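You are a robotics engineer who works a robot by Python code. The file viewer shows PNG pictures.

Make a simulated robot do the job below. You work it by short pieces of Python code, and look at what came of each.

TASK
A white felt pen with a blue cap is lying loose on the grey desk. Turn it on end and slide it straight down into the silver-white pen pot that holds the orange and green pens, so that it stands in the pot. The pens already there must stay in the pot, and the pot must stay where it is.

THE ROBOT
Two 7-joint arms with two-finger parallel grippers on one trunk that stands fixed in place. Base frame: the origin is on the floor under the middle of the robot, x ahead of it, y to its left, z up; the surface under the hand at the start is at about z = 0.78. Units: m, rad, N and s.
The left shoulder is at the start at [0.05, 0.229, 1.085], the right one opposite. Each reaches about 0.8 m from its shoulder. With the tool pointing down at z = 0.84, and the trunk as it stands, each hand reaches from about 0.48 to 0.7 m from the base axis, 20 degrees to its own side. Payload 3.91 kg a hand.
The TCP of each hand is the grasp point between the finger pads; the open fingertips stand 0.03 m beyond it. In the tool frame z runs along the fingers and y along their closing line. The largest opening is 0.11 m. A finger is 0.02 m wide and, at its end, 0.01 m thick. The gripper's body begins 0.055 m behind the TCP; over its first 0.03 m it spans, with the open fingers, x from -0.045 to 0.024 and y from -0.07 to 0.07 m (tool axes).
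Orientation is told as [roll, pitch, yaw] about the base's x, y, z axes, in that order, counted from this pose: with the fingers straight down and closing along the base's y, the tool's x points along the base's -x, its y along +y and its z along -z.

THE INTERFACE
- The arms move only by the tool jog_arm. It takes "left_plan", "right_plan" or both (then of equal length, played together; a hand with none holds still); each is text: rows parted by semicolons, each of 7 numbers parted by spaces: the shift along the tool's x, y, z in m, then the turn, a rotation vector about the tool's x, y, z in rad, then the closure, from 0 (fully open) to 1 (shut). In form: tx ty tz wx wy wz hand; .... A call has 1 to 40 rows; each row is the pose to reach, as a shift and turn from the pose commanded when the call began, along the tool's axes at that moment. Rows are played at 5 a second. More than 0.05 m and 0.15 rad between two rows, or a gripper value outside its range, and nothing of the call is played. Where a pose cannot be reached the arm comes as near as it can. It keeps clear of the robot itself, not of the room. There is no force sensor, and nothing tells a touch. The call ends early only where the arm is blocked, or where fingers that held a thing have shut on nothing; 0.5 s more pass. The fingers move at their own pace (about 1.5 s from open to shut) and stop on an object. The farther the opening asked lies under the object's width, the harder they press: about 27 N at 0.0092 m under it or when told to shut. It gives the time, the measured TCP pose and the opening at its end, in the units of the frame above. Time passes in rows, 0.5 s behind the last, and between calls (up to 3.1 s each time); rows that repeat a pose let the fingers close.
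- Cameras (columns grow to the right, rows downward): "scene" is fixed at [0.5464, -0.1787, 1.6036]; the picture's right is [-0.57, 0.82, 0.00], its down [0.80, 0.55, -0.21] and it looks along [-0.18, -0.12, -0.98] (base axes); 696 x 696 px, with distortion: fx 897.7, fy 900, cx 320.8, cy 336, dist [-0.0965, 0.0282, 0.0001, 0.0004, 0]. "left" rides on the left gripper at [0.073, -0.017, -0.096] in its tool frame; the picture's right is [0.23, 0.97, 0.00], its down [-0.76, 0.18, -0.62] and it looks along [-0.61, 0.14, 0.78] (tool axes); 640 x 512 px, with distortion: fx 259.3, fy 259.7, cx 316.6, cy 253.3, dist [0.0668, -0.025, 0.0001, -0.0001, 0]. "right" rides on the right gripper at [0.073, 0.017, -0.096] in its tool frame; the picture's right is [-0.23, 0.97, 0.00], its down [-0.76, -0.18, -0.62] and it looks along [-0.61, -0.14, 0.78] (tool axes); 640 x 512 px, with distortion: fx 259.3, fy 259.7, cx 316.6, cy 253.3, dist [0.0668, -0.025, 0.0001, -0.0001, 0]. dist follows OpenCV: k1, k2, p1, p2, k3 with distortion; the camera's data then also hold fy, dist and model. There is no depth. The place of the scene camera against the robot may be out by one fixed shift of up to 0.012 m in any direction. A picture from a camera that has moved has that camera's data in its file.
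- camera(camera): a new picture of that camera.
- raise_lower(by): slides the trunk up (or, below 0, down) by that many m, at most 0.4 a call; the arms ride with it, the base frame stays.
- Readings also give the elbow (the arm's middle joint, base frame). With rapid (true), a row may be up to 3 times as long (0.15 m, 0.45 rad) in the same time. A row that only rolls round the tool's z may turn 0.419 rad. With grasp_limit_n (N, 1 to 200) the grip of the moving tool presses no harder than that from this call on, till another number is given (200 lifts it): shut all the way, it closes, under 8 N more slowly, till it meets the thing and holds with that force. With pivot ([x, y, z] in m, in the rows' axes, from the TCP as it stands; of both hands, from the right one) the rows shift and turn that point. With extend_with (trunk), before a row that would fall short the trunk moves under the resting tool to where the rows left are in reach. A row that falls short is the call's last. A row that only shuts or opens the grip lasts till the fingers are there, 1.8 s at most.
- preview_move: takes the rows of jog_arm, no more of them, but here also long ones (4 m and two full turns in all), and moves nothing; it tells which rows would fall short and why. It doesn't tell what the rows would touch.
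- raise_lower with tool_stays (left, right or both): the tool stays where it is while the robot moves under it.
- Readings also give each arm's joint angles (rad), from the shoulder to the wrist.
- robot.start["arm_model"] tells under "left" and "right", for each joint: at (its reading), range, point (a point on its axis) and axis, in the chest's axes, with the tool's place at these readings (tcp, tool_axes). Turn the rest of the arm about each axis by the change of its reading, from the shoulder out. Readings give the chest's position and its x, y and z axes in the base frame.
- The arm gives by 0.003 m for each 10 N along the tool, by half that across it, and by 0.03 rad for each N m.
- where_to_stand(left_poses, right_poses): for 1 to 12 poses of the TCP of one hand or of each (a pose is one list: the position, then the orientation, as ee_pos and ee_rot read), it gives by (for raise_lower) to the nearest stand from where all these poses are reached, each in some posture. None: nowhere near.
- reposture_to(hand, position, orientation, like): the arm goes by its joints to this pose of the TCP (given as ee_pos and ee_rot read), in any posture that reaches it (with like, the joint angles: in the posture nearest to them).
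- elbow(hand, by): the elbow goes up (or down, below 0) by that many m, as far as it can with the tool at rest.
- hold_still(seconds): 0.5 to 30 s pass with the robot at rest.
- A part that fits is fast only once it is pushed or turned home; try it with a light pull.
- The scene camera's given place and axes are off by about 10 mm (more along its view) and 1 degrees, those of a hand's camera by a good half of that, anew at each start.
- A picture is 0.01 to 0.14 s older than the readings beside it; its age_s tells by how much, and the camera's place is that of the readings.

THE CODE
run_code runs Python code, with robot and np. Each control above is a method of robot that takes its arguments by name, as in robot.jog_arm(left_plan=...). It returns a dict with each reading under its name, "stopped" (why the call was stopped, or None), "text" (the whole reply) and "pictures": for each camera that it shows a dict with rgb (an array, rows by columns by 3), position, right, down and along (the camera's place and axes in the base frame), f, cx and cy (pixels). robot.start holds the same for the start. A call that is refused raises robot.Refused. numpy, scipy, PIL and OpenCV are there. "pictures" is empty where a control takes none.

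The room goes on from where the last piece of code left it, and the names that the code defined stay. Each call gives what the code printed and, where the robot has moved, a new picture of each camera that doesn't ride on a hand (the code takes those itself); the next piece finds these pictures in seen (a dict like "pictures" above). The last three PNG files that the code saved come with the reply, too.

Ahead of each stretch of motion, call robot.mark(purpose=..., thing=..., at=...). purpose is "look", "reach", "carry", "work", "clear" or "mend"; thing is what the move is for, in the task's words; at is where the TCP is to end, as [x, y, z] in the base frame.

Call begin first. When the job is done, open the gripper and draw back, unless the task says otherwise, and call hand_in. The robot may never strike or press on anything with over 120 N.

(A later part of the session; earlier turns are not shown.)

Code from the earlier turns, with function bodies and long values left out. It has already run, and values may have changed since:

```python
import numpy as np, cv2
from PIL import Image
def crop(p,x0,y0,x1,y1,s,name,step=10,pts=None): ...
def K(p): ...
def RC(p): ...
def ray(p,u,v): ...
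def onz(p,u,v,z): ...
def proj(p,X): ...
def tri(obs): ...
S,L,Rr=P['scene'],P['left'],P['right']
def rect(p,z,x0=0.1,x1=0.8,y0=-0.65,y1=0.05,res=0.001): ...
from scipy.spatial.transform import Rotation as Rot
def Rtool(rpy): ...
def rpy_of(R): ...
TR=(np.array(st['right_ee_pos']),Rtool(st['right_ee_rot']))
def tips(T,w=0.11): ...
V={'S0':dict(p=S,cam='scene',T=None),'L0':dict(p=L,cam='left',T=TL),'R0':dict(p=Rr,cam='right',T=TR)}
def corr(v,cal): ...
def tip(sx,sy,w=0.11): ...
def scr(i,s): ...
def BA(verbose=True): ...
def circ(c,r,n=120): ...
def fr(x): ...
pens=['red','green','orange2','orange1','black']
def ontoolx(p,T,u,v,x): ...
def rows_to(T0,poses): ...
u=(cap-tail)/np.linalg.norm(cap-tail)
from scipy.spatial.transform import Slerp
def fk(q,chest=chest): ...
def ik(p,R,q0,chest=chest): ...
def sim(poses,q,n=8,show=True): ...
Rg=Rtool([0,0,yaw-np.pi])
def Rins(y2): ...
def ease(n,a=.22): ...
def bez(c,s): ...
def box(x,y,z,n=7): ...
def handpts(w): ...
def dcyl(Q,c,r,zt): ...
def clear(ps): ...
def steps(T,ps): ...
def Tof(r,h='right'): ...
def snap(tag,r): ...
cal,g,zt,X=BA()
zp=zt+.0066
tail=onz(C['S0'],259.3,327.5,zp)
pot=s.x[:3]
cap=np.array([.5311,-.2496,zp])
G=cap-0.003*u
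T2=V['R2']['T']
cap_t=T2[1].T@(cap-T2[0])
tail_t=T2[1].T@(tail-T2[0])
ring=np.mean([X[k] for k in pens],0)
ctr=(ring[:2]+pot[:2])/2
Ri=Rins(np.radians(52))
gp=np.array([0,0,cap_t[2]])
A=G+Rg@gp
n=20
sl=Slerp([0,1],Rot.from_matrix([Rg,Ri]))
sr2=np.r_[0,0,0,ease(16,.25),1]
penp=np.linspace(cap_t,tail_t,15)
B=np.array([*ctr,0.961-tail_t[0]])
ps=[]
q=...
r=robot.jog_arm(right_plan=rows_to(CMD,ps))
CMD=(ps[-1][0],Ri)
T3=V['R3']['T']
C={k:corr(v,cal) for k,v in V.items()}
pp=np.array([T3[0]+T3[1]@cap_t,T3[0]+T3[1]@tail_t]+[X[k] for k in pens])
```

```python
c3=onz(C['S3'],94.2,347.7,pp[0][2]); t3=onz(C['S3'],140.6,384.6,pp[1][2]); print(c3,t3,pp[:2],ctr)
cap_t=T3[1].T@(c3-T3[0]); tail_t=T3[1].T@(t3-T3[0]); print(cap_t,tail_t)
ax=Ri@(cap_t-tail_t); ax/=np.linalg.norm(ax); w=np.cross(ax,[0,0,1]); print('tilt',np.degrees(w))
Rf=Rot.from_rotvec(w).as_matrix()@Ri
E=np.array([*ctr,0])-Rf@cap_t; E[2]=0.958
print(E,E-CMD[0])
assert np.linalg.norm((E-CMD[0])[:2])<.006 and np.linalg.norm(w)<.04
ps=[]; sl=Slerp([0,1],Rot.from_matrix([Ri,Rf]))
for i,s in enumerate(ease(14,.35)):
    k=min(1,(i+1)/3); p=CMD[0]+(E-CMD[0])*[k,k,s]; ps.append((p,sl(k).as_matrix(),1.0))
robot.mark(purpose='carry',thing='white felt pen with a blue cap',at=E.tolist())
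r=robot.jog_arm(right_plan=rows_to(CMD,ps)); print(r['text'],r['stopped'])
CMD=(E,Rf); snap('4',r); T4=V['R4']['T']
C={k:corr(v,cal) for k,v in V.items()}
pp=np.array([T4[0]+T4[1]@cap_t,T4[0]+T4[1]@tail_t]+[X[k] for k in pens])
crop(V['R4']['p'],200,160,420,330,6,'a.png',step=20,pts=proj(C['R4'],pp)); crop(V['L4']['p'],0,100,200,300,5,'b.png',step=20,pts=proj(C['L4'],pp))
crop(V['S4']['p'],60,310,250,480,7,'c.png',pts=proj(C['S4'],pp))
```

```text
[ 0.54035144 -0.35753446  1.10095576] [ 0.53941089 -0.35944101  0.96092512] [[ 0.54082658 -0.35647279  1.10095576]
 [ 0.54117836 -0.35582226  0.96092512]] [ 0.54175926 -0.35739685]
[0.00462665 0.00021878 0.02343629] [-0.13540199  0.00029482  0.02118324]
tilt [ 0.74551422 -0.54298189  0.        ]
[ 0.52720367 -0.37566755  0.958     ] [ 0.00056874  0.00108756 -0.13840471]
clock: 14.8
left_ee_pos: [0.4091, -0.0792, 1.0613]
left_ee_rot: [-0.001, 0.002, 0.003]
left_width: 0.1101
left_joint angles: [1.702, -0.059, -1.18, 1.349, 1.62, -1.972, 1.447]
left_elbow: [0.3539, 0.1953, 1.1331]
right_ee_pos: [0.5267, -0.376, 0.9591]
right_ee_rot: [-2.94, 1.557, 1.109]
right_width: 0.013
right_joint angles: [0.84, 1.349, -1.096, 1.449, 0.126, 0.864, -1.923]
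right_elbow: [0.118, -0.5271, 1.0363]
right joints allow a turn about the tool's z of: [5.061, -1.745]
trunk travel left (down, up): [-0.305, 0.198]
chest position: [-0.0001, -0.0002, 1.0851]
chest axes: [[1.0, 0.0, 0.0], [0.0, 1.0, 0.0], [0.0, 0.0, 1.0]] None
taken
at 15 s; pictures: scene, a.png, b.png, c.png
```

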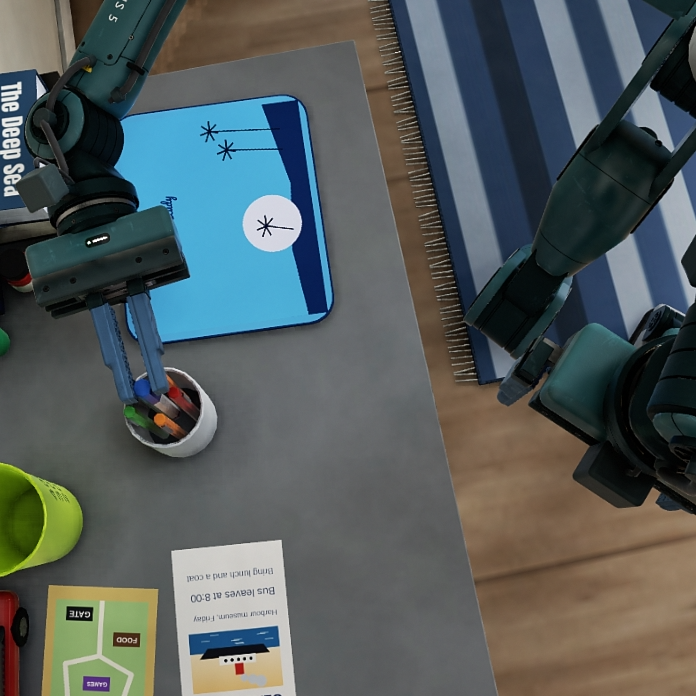

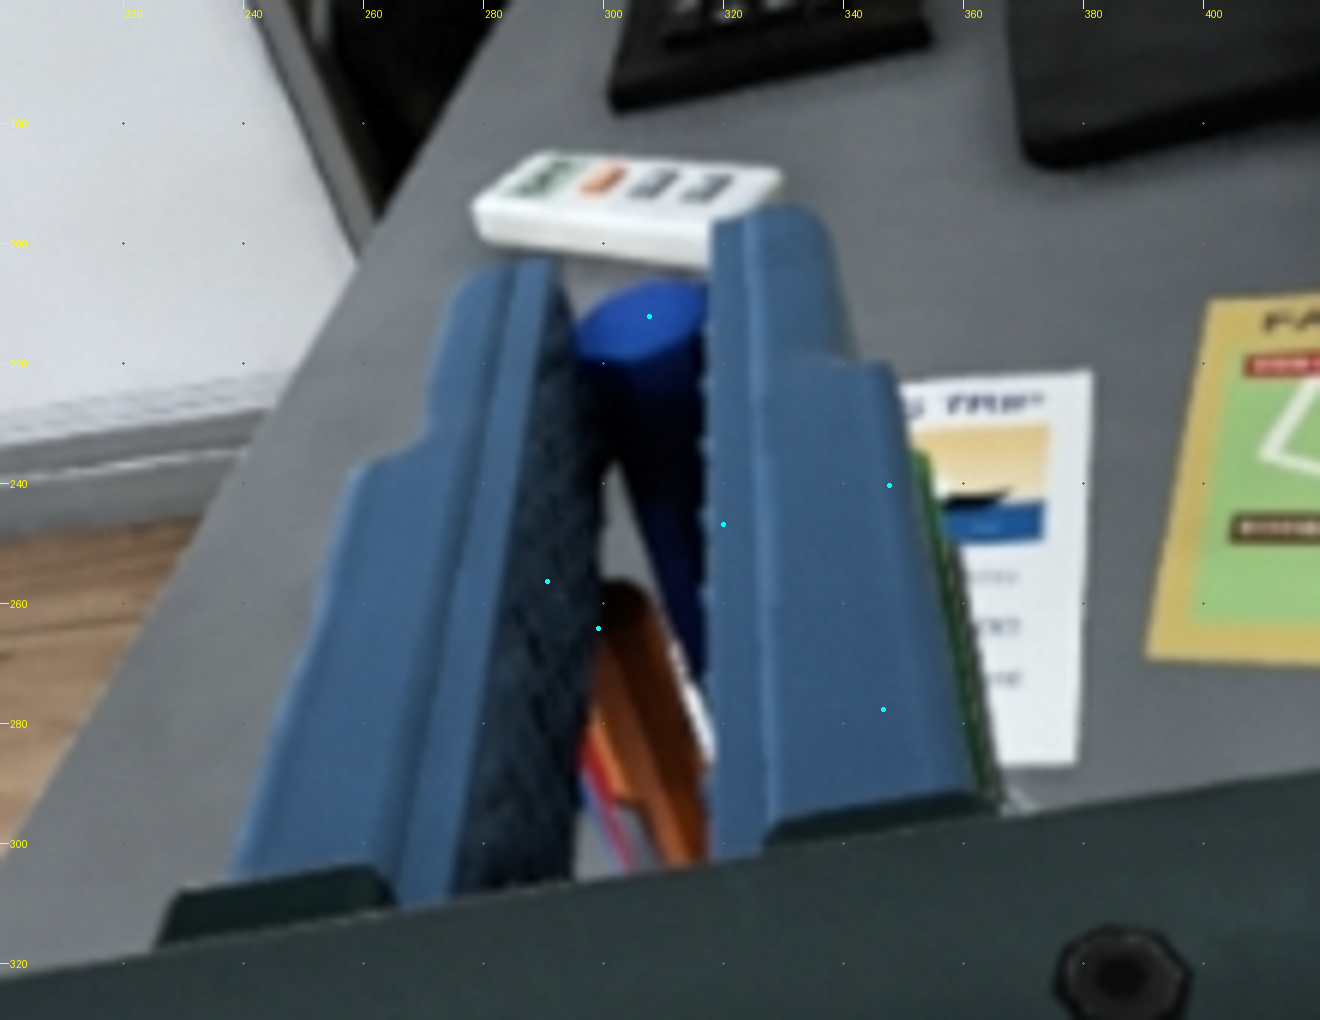

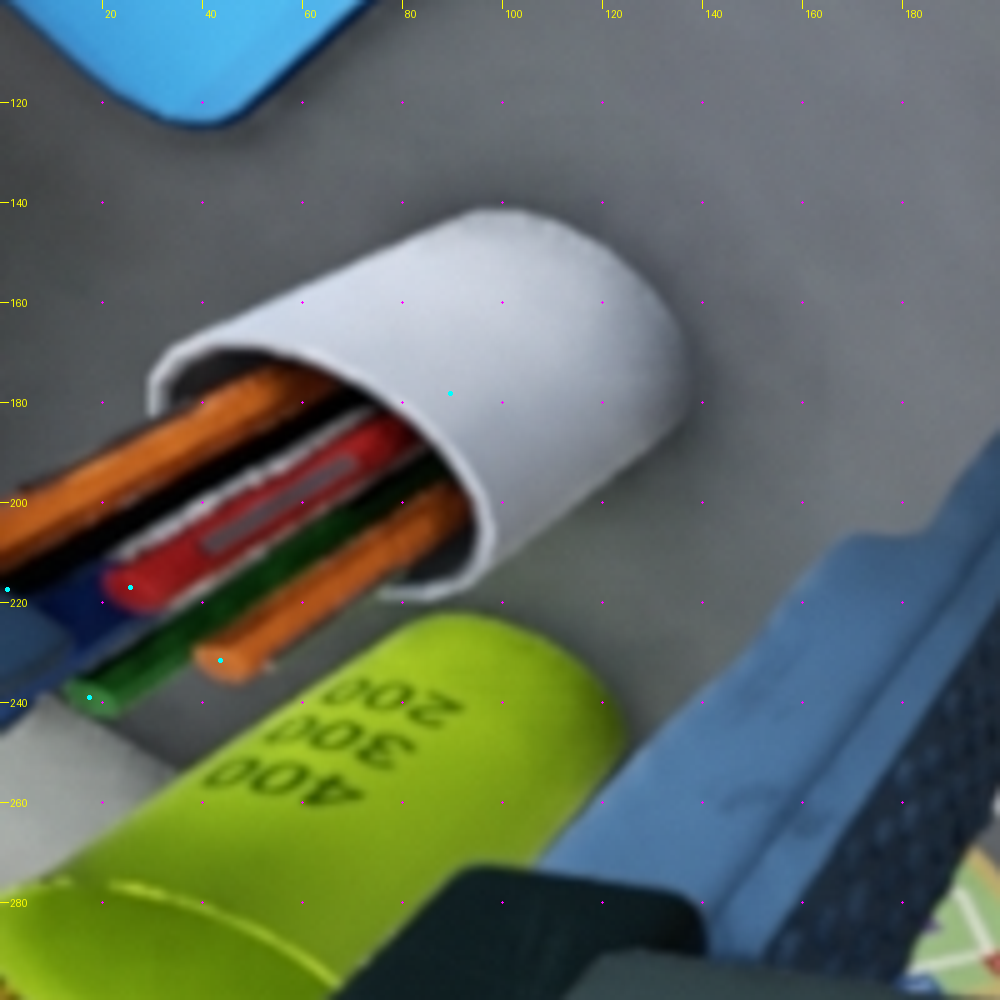

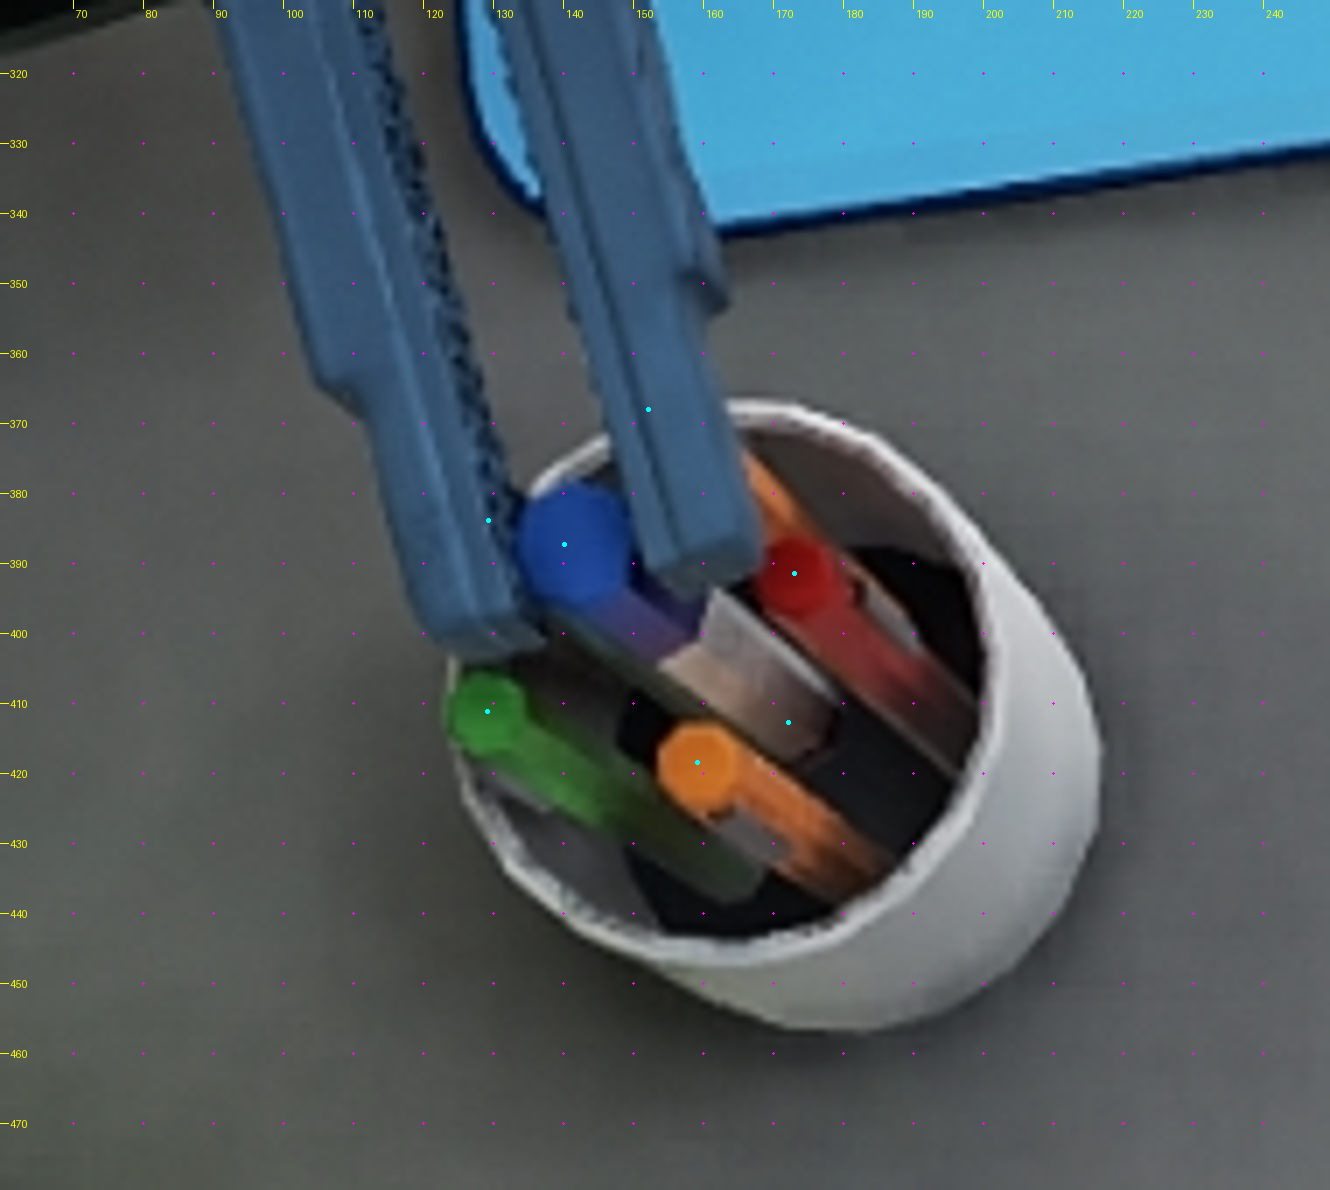

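```python
E2=E-[0,0,.003]; hd=np.array([*Rf[:2,2],0]); OUT=E2-.075*hd+[0,0,.07]
ps=[(E2,Rf,1.0),(E2,Rf,1.0),(E2,Rf,.78)]
ps+=[(bez([E2,E2-.015*hd+[0,0,.04],OUT],s),Rf,.78*(1-s)) for s in ease(8,.35)]
plan=rows_to(CMD,ps); t=robot.preview_move(right_plan=plan)['text']; print(t); assert 'every row' in t
robot.mark(purpose='clear',thing='white felt pen with a blue cap',at=OUT.tolist())
r=robot.jog_arm(right_plan=plan); print(r['text'],r['stopped'])
CMD=(OUT,Rf); snap('5',r)
C={k:corr(v,cal) for k,v in V.items()}
pp=np.array([X[k] for k in pens])
crop(V['R5']['p'],200,150,460,340,5,'a.png',step=20,pts=proj(C['R5'],pp)); crop(V['L5']['p'],0,100,200,300,5,'b.png',step=20,pts=proj(C['L5'],pp))
crop(V['S5']['p'],60,310,250,480,7,'c.png',pts=proj(C['S5'],np.vstack([pp,circ(pot,.0325,24)])))
```

```text
every row is in reach
clock: 17.5
left_ee_pos: [0.4104, -0.0779, 1.0608]
left_ee_rot: [-0.002, 0.003, 0.005]
left_width: 0.1101
left_joint angles: [1.702, -0.059, -1.178, 1.349, 1.621, -1.972, 1.447]
left_elbow: [0.3539, 0.1953, 1.1331]
right_ee_pos: [0.4833, -0.43, 1.0254]
right_ee_rot: [-3.118, 1.558, 0.937]
right_width: 0.11
right_joint angles: [0.862, 1.553, -1.049, 1.477, 0.145, 1.011, -1.803]
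right_elbow: [0.0729, -0.5398, 1.0785]
right joints allow a turn about the tool's z of: [4.712, -1.222]
trunk travel left (down, up): [-0.305, 0.198]
chest position: [0.0006, 0.0024, 1.085]
chest axes: [[1.0, 0.0001, -0.0013], [-0.0001, 1.0, -0.0014], [0.0013, 0.0014, 1.0]] None
taken
at 18 s; pictures: scene, a.png, b.png, c.png
```

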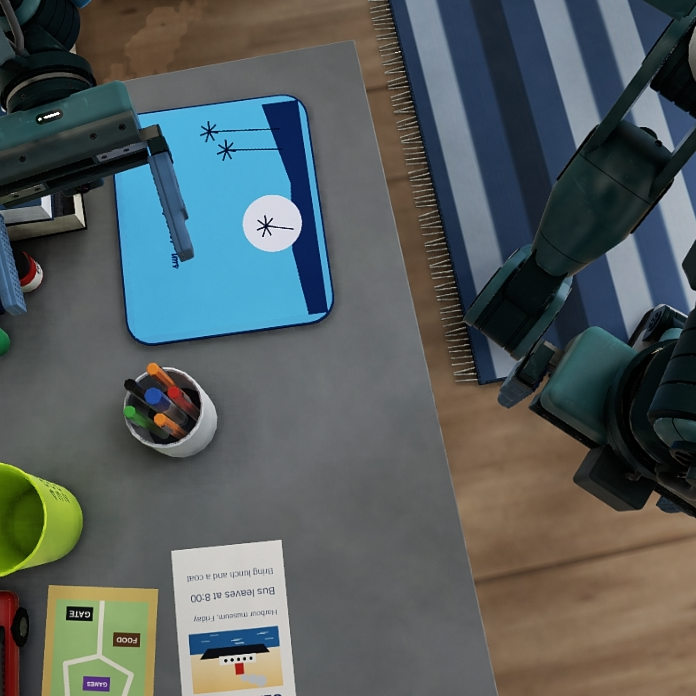

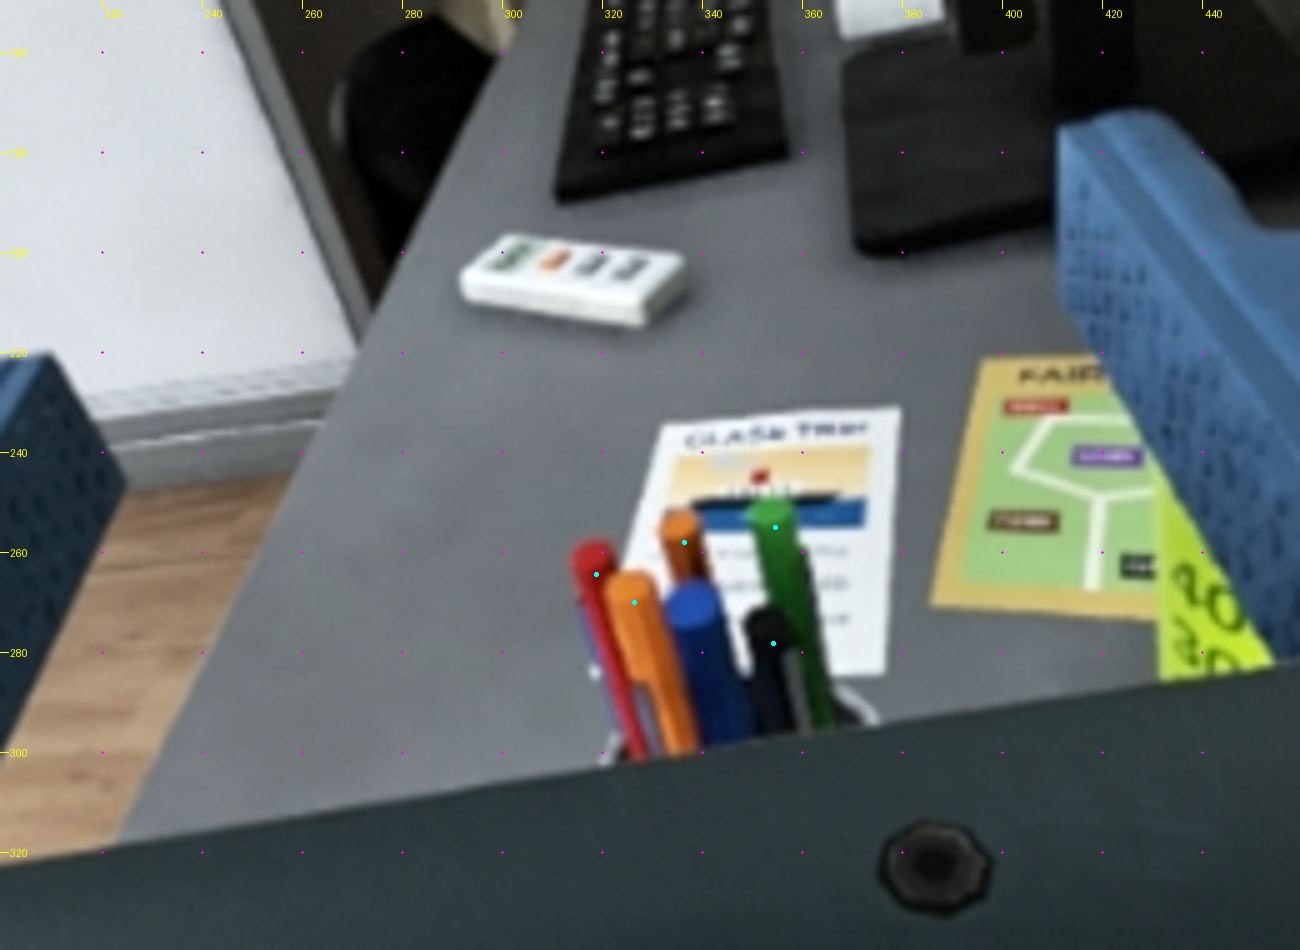

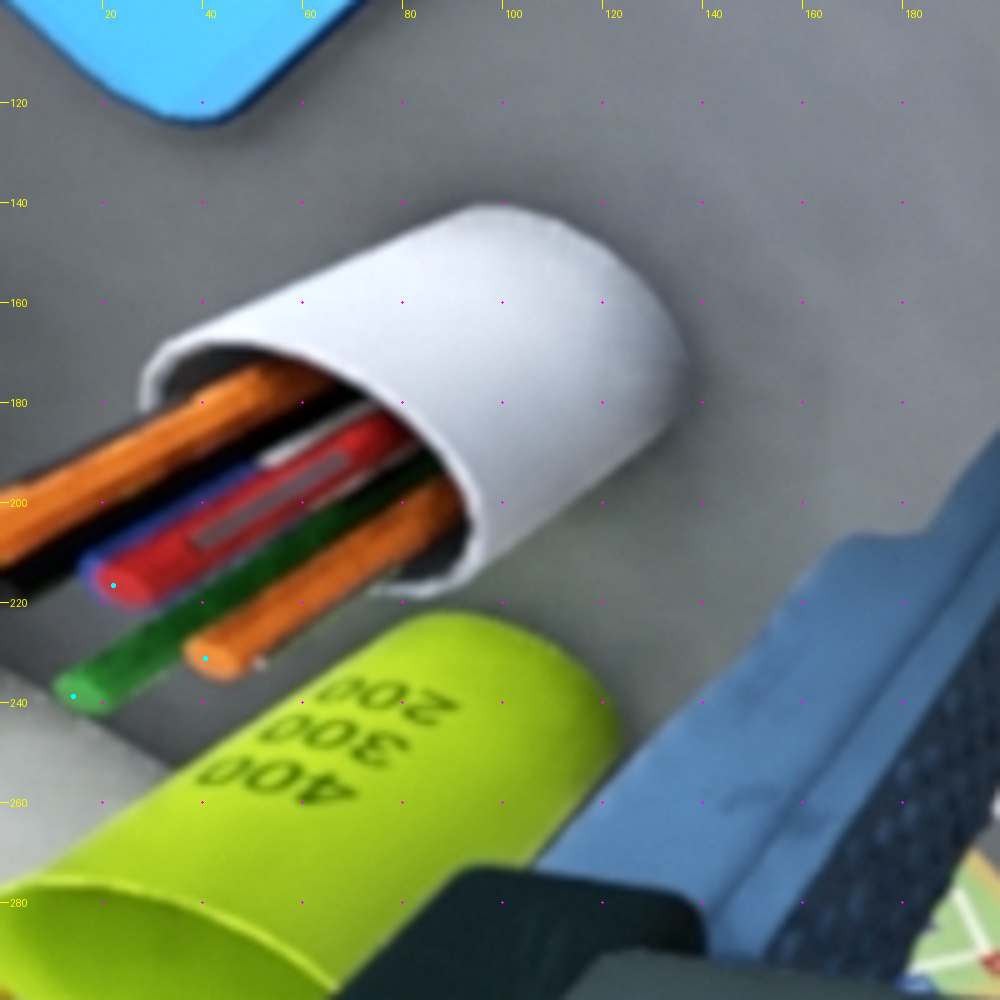

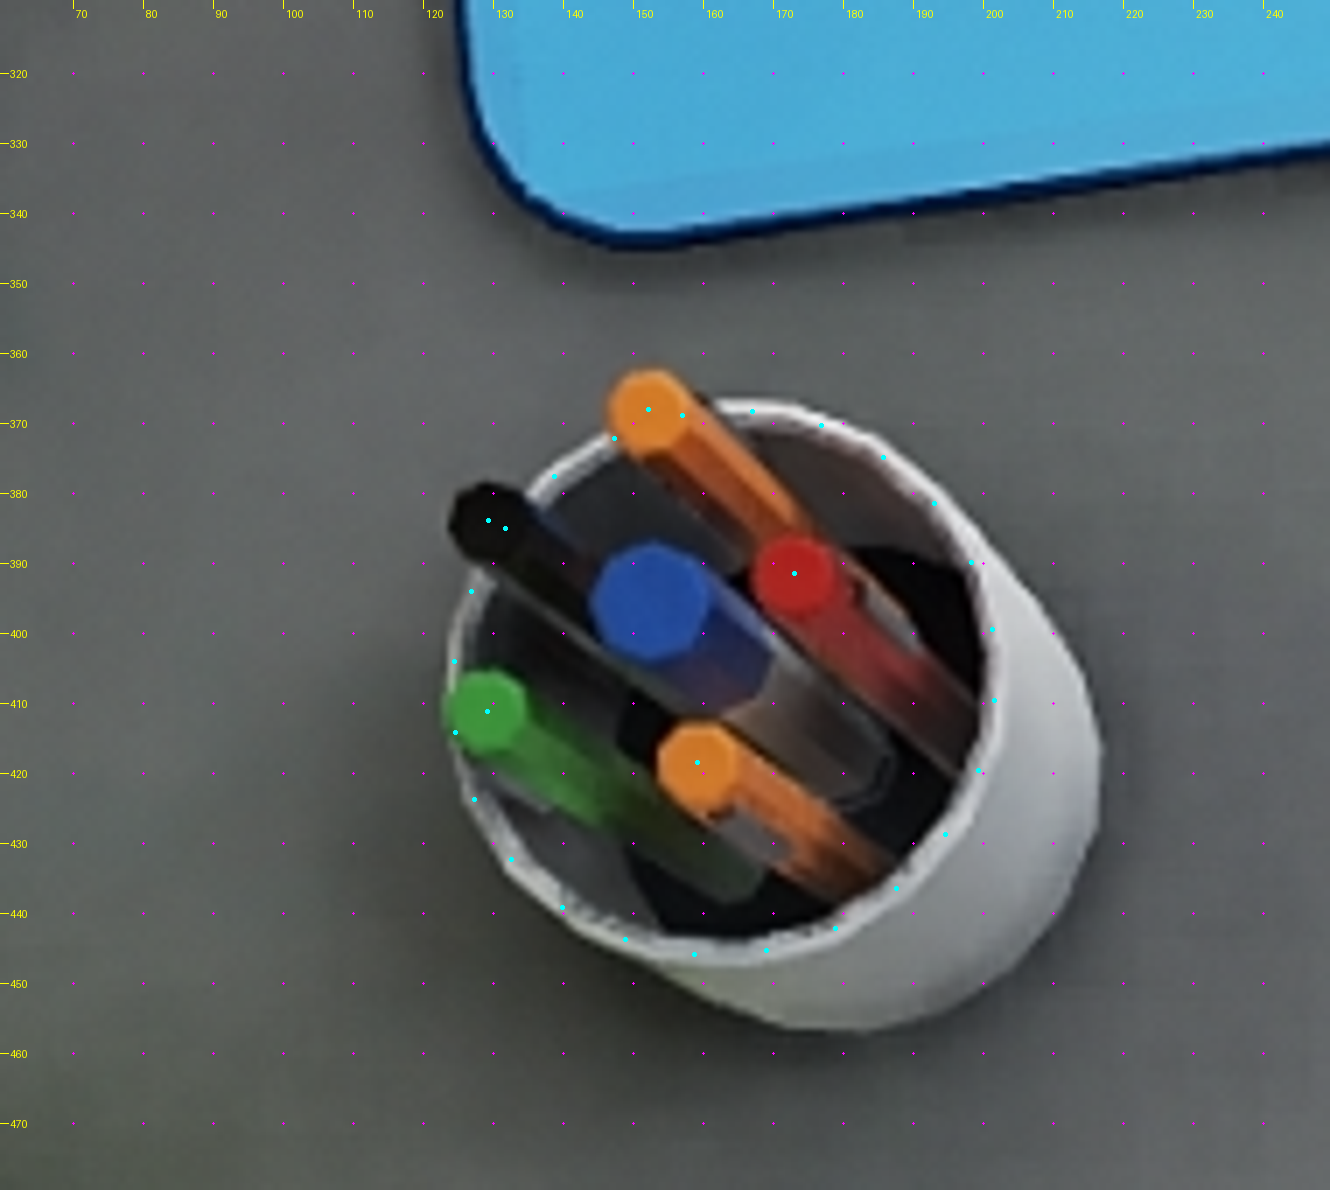

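```python
snap('6',r)
for k in ('L0','L4','L5','L6','R5','R6'): print(k,V[k]['p']['position'])
print('expected right cam',OUT+Rf@(TR[1].T@(Rr['position']-TR[0])))
C={k:corr(v,cal) for k,v in V.items()}
print('cap top',tri([(C['S6'],152.5,395.5),(C['L5'],21,214.5)]))
Image.fromarray(np.hstack([S['rgb'],V['S6']['p']['rgb']])).save('a.png')
crop(V['R6']['p'],0,0,640,400,2,'b.png',step=40,pts=proj(C['R6'],pp))
```

```text
taken
L0 [ 0.3371 -0.0964  1.1572]
L4 [ 0.3371 -0.0964  1.1572]
L5 [ 0.3376 -0.0954  1.1566]
L6 [ 0.3376 -0.0954  1.1566]
R5 [ 0.4368 -0.5172  1.0974]
R6 [ 0.4368 -0.5172  1.0974]
expected right cam [ 0.43429839 -0.52265761  1.09705706]
cap top (array([ 0.53970509, -0.35797954,  0.92033026]), [array([-0.2, -0.9]), array([0.9, 0.4])])
at 18 s; pictures: a.png, b.png
```

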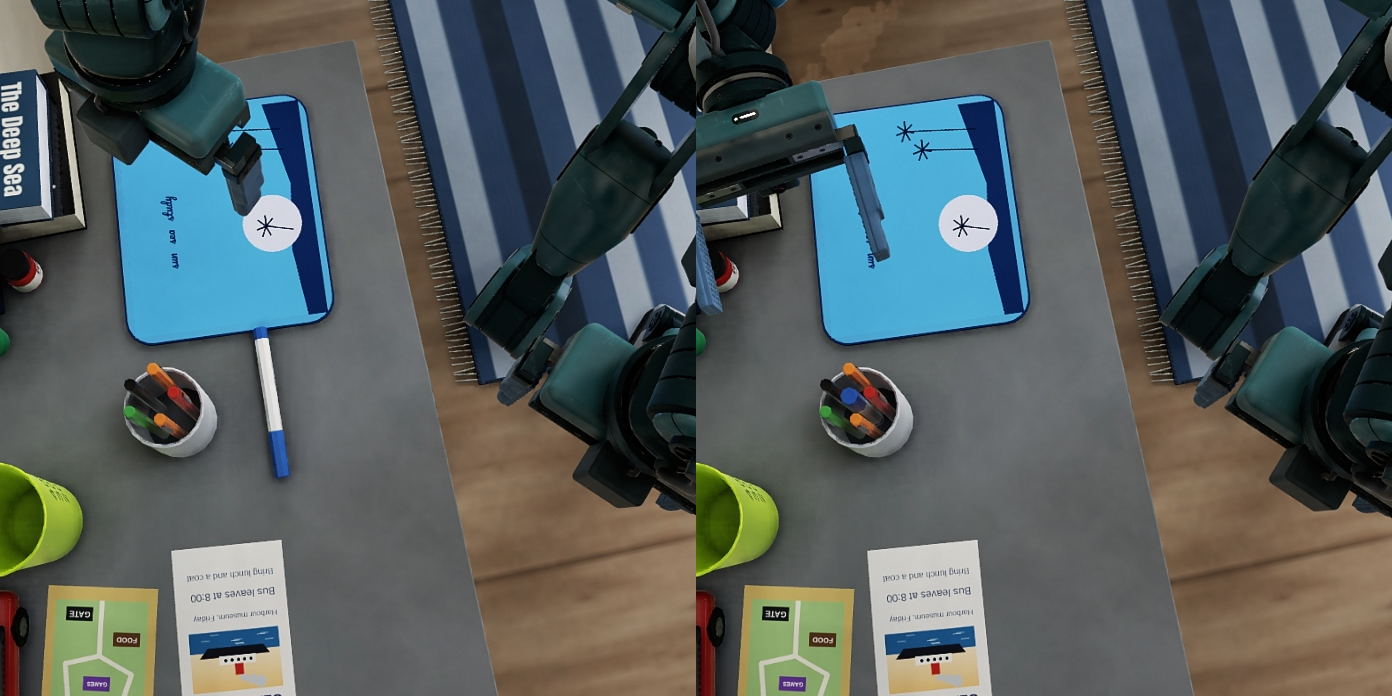

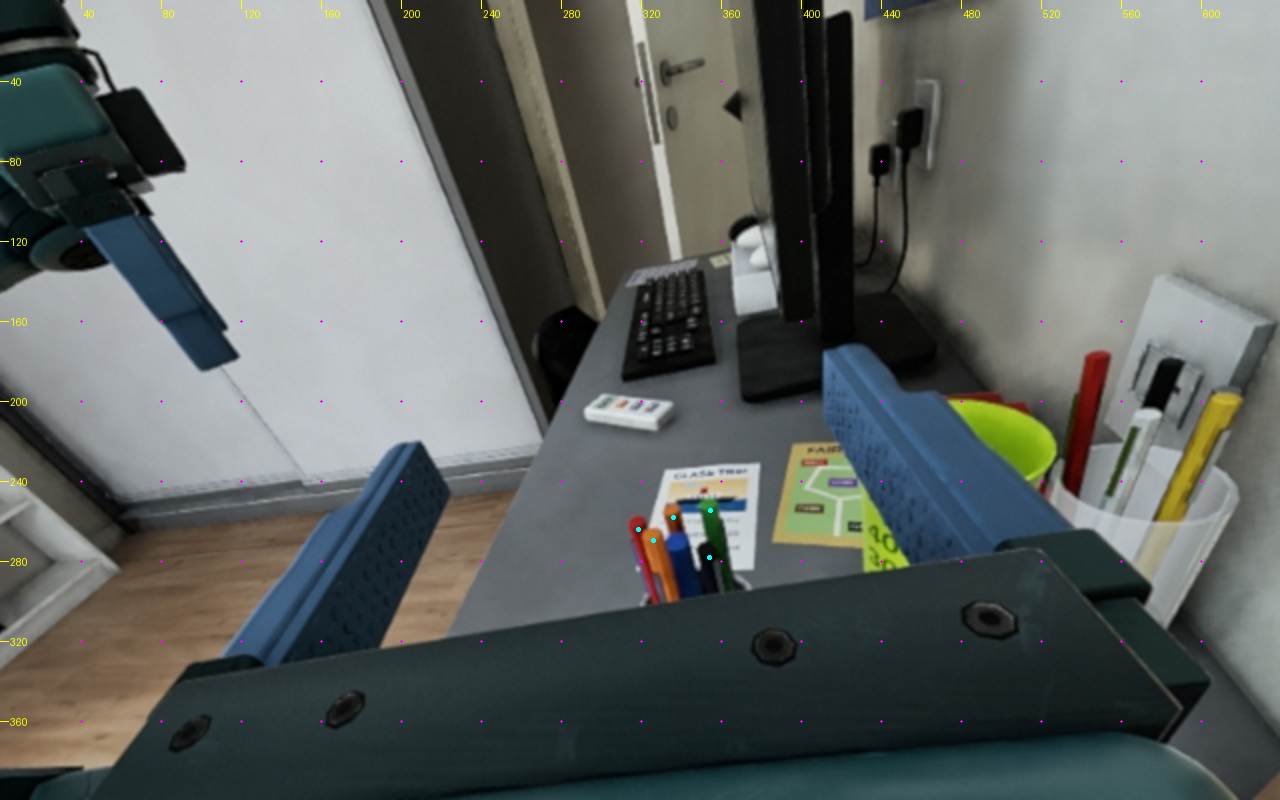

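```python
q5=np.array(r['right_joint angles']); a,b,J=fk(q5); print('fk tcp (nominal chest)',a,'cmd',OUT,'meas',r['right_ee_pos']); print(J.round(3))
print('fk at 4',fk(np.array([0.84,1.349,-1.096,1.449,0.126,0.864,-1.923]))[0],T4[0])
crop(V['S2']['p'],0,0,260,200,5,'a.png',step=20)
crop(V['S6']['p'],0,0,260,200,5,'b.png',step=20)
crop(Rr,0,0,260,300,4,'c.png',step=20)
for uv in [(76,85),(62,0)]: print('scene floor',onz(C['S0'],*uv,0).round(3),onz(C['S0'],*uv,1.0).round(3))
for uv in [(127,38),(60,0),(122,82),(0,108),(0,140),(98,113)]: print('R0',uv,[onz(C['R0'],*uv,z).round(3) for z in (0,.4,.78)])
```

```text
fk tcp (nominal chest) [ 0.48232187 -0.43141363  1.02554501] cmd [ 0.48103478 -0.43476051  1.025     ] meas [0.4833, -0.43, 1.0254]
[[ 0.051 -0.165  1.085]
 [ 0.051 -0.229  1.085]
 [ 0.052 -0.322  1.084]
 [ 0.074 -0.539  1.078]
 [ 0.167 -0.566  1.06 ]
 [ 0.367 -0.582  1.022]
 [ 0.4   -0.538  1.023]]
fk at 4 [ 0.52748818 -0.37498701  0.95910805] [ 0.5267 -0.376   0.9591]
scene floor [ 0.11  -1.083  0.   ] [ 0.386 -0.526  1.   ]
scene floor [-0.026 -1.227  0.   ] [ 0.335 -0.58   1.   ]
R0 (127, 38) [array([ 0.182, -1.013,  0.   ]), array([ 0.232, -0.799,  0.4  ]), array([ 0.28 , -0.596,  0.78 ])]
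R0 (60, 0) [array([ 0.05 , -1.157,  0.   ]), array([ 0.146, -0.893,  0.4  ]), array([ 0.237, -0.642,  0.78 ])]
R0 (122, 82) [array([ 0.285, -1.114,  0.   ]), array([ 0.299, -0.865,  0.4  ]), array([ 0.313, -0.628,  0.78 ])]
R0 (0, 108) [array([ 0.25 , -1.624,  0.   ]), array([ 0.277, -1.198,  0.4  ]), array([ 0.302, -0.794,  0.78 ])]
R0 (0, 140) [array([ 0.345, -1.734,  0.   ]), array([ 0.339, -1.27 ,  0.4  ]), array([ 0.333, -0.829,  0.78 ])]
R0 (98, 113) [array([ 0.352, -1.273,  0.   ]), array([ 0.343, -0.969,  0.4  ]), array([ 0.335, -0.68 ,  0.78 ])]
at 18 s; pictures: a.png, b.png, c.png
```

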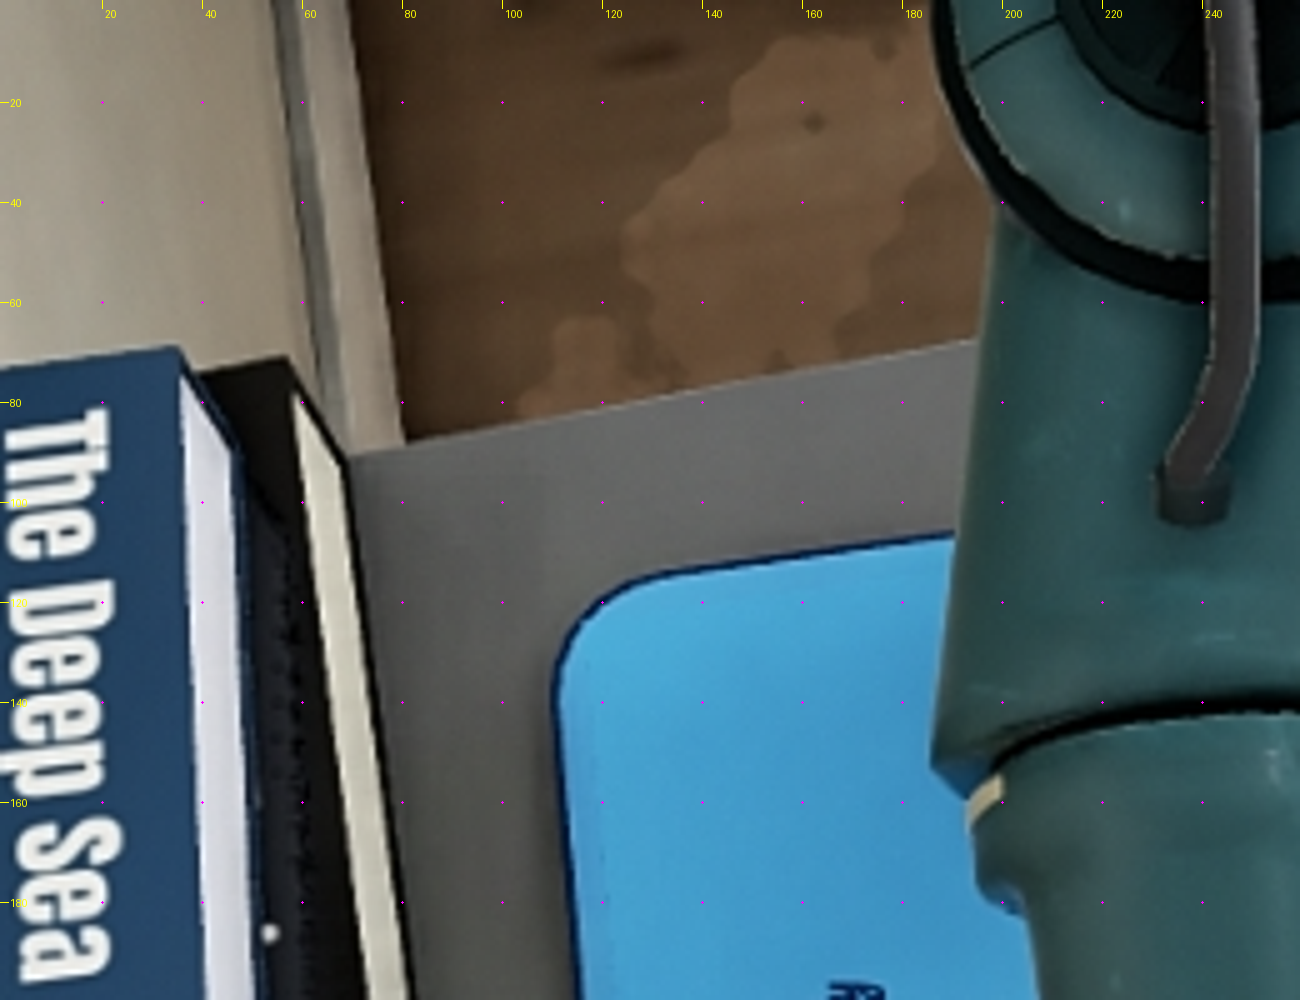

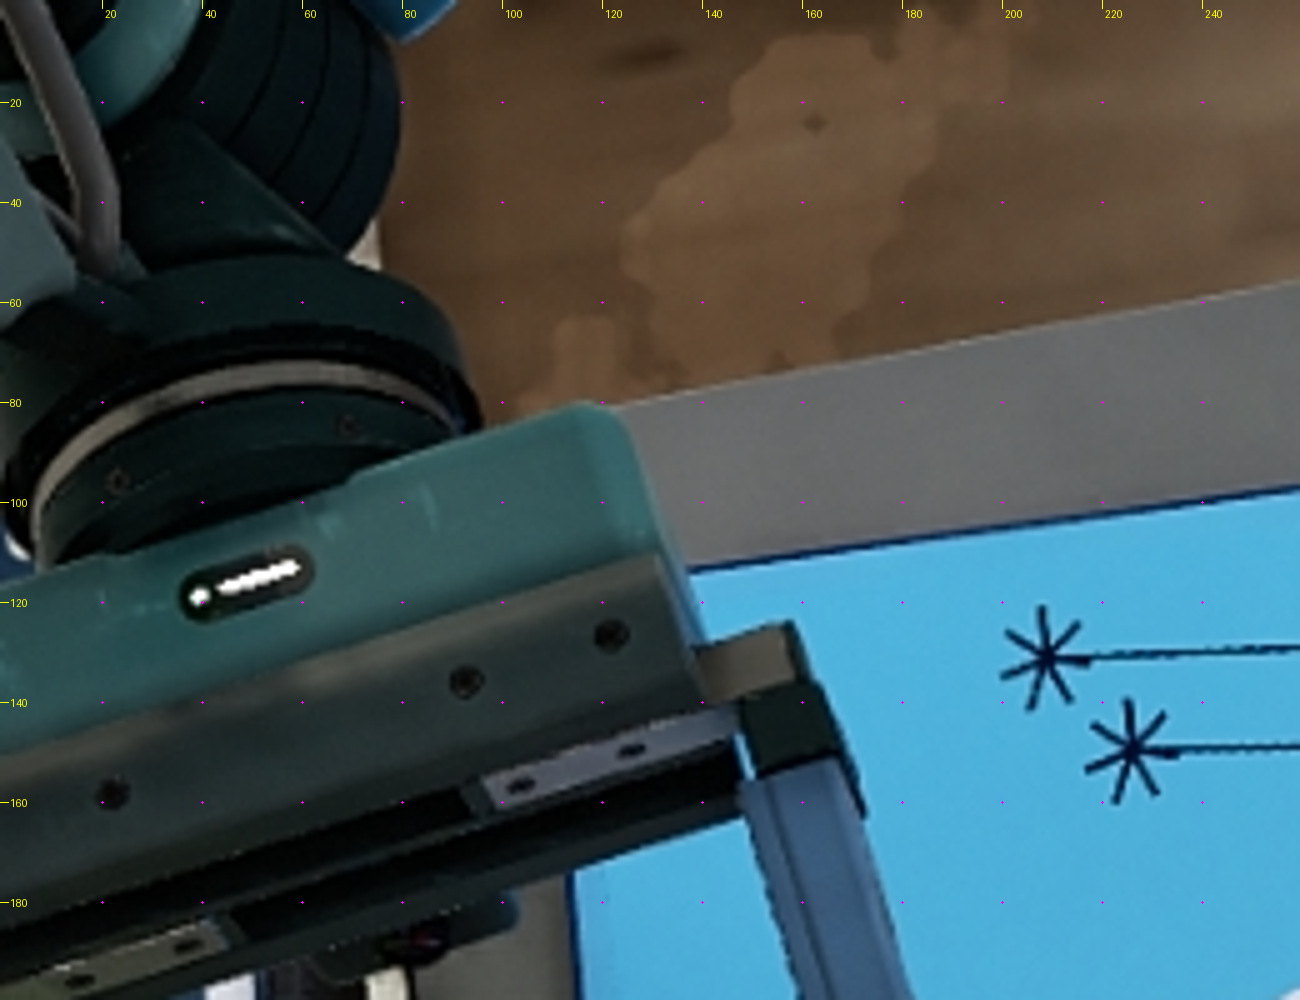

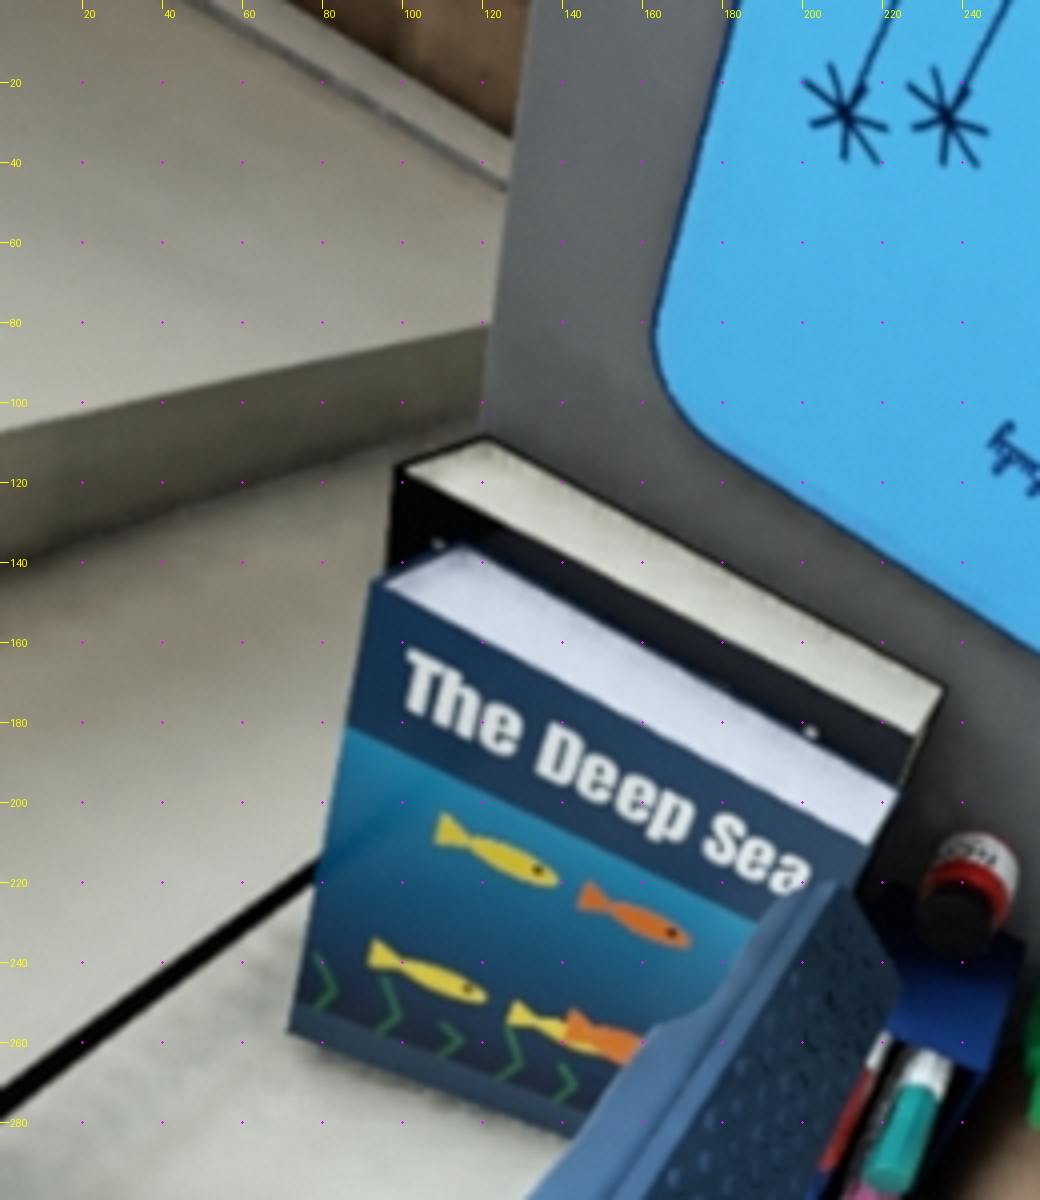

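```python
r=robot.hold_still(seconds=1.0); print(r['text'])
snap('7',r)
for k in ('L0','L6','L7','R6','R7'): print(k,V[k]['p']['position'])
def sh(a,b,box):
    x0,y0,x1,y1=box; f=lambda k: cv2.cvtColor(V[k]['p']['rgb'][y0:y1,x0:x1],cv2.COLOR_RGB2GRAY).astype(np.float32)
    return np.round(cv2.phaseCorrelate(f(a),f(b),cv2.createHanningWindow((x1-x0,y1-y0),cv2.CV_32F))[0],2)
for k in '1234567': print(k,'left hand',sh('S0','S'+k,(540,340,696,500)),'leg',sh('S0','S'+k,(500,130,660,300)))
crop(V['S7']['p'],60,310,250,480,5,'a.png')
```

```text
clock: 18.5
left_ee_pos: [0.4104, -0.0781, 1.0609]
left_ee_rot: [-0.002, 0.003, 0.003]
left_width: 0.1101
left_joint angles: [1.702, -0.059, -1.18, 1.349, 1.621, -1.972, 1.447]
left_elbow: [0.3539, 0.1953, 1.1331]
right_ee_pos: [0.4832, -0.43, 1.0255]
right_ee_rot: [-3.127, 1.555, 0.93]
right_width: 0.11
right_joint angles: [0.862, 1.553, -1.049, 1.477, 0.145, 1.012, -1.803]
right_elbow: [0.0729, -0.5398, 1.0785]
trunk travel left (down, up): [-0.305, 0.198]
chest position: [0.0006, 0.0023, 1.0852]
chest axes: [[1.0, 0.0, -0.0013], [0.0, 1.0, -0.0013], [0.0013, 0.0013, 1.0]]
taken
L0 [ 0.3371 -0.0964  1.1572]
L6 [ 0.3376 -0.0954  1.1566]
L7 [ 0.3375 -0.0956  1.1567]
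R6 [ 0.4368 -0.5172  1.0974]
R7 [ 0.4368 -0.5173  1.0975]
1 left hand [-0.06  0.05] leg [0.02 0.01]
2 left hand [-0.03 -0.01] leg [ 0.   -0.03]
3 left hand [-0.04  0.19] leg [-0.02 -0.01]
4 left hand [0.01 0.04] leg [ 0.05 -0.05]
5 left hand [0.58 4.22] leg [ 0.06 -0.  ]
6 left hand [0.59 4.28] leg [0.06 0.  ]
7 left hand [0.68 3.53] leg [ 0.03 -0.06]
at 19 s; pictures: scene, a.png
```

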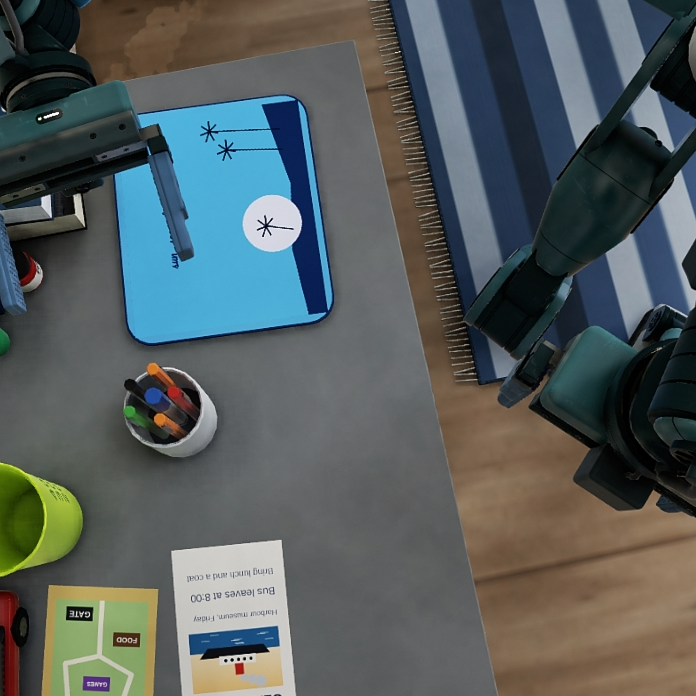

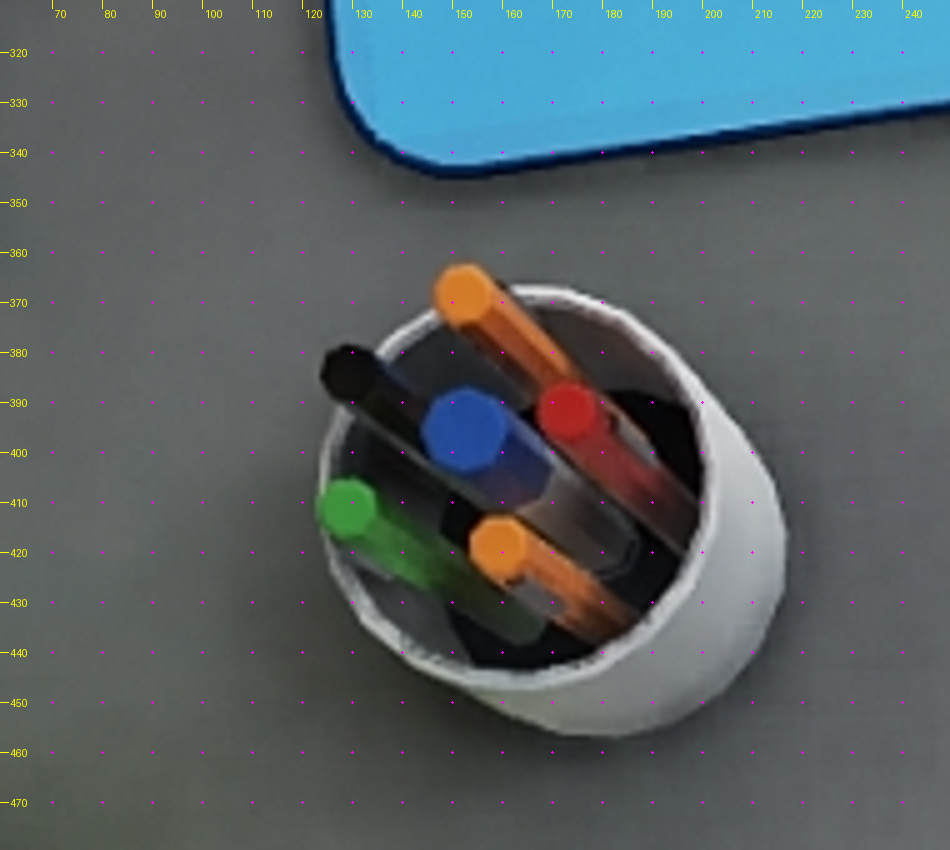

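```python
O2=OUT+.03*hd
ps=[(OUT+(O2-OUT)*s,Rf,0.0) for s in ease(4,.4)]
robot.mark(purpose='mend',thing='right arm, easing off a possible touch',at=O2.tolist())
r=robot.jog_arm(right_plan=rows_to(CMD,ps)); print(r['text'],r['stopped']); CMD=(O2,Rf)
print('err',np.array(r['right_ee_pos'])-O2)
snap('8',r); print('left hand shift',sh('S0','S8',(540,340,696,500)),'pot shift',sh('S5','S8',(110,350,230,470)))
crop(V['S8']['p'],60,310,250,480,5,'a.png')
```

```text
clock: 19.7
left_ee_pos: [0.4085, -0.0794, 1.0621]
left_ee_rot: [-0.001, 0.002, 0.003]
left_width: 0.1101
left_joint angles: [1.702, -0.059, -1.18, 1.349, 1.62, -1.972, 1.447]
left_elbow: [0.3539, 0.1953, 1.1331]
right_ee_pos: [0.4998, -0.4109, 1.0256]
right_ee_rot: [2.903, 1.557, 0.673]
right_width: 0.11
right_joint angles: [0.88, 1.497, -1.028, 1.496, 0.094, 0.934, -1.772]
right_elbow: [0.0888, -0.537, 1.0674]
right joints allow a turn about the tool's z of: [4.712, -1.222]
trunk travel left (down, up): [-0.305, 0.198]
chest position: [-0.0002, -0.0003, 1.0859]
chest axes: [[1.0, 0.0, 0.0], [0.0, 1.0, -0.0001], [0.0, 0.0001, 1.0]] None
err [0.00029766 0.00022333 0.0006    ]
taken
left hand shift [0.18 0.26] pot shift [-0.01  0.01]
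at 20 s; pictures: scene, a.png
```

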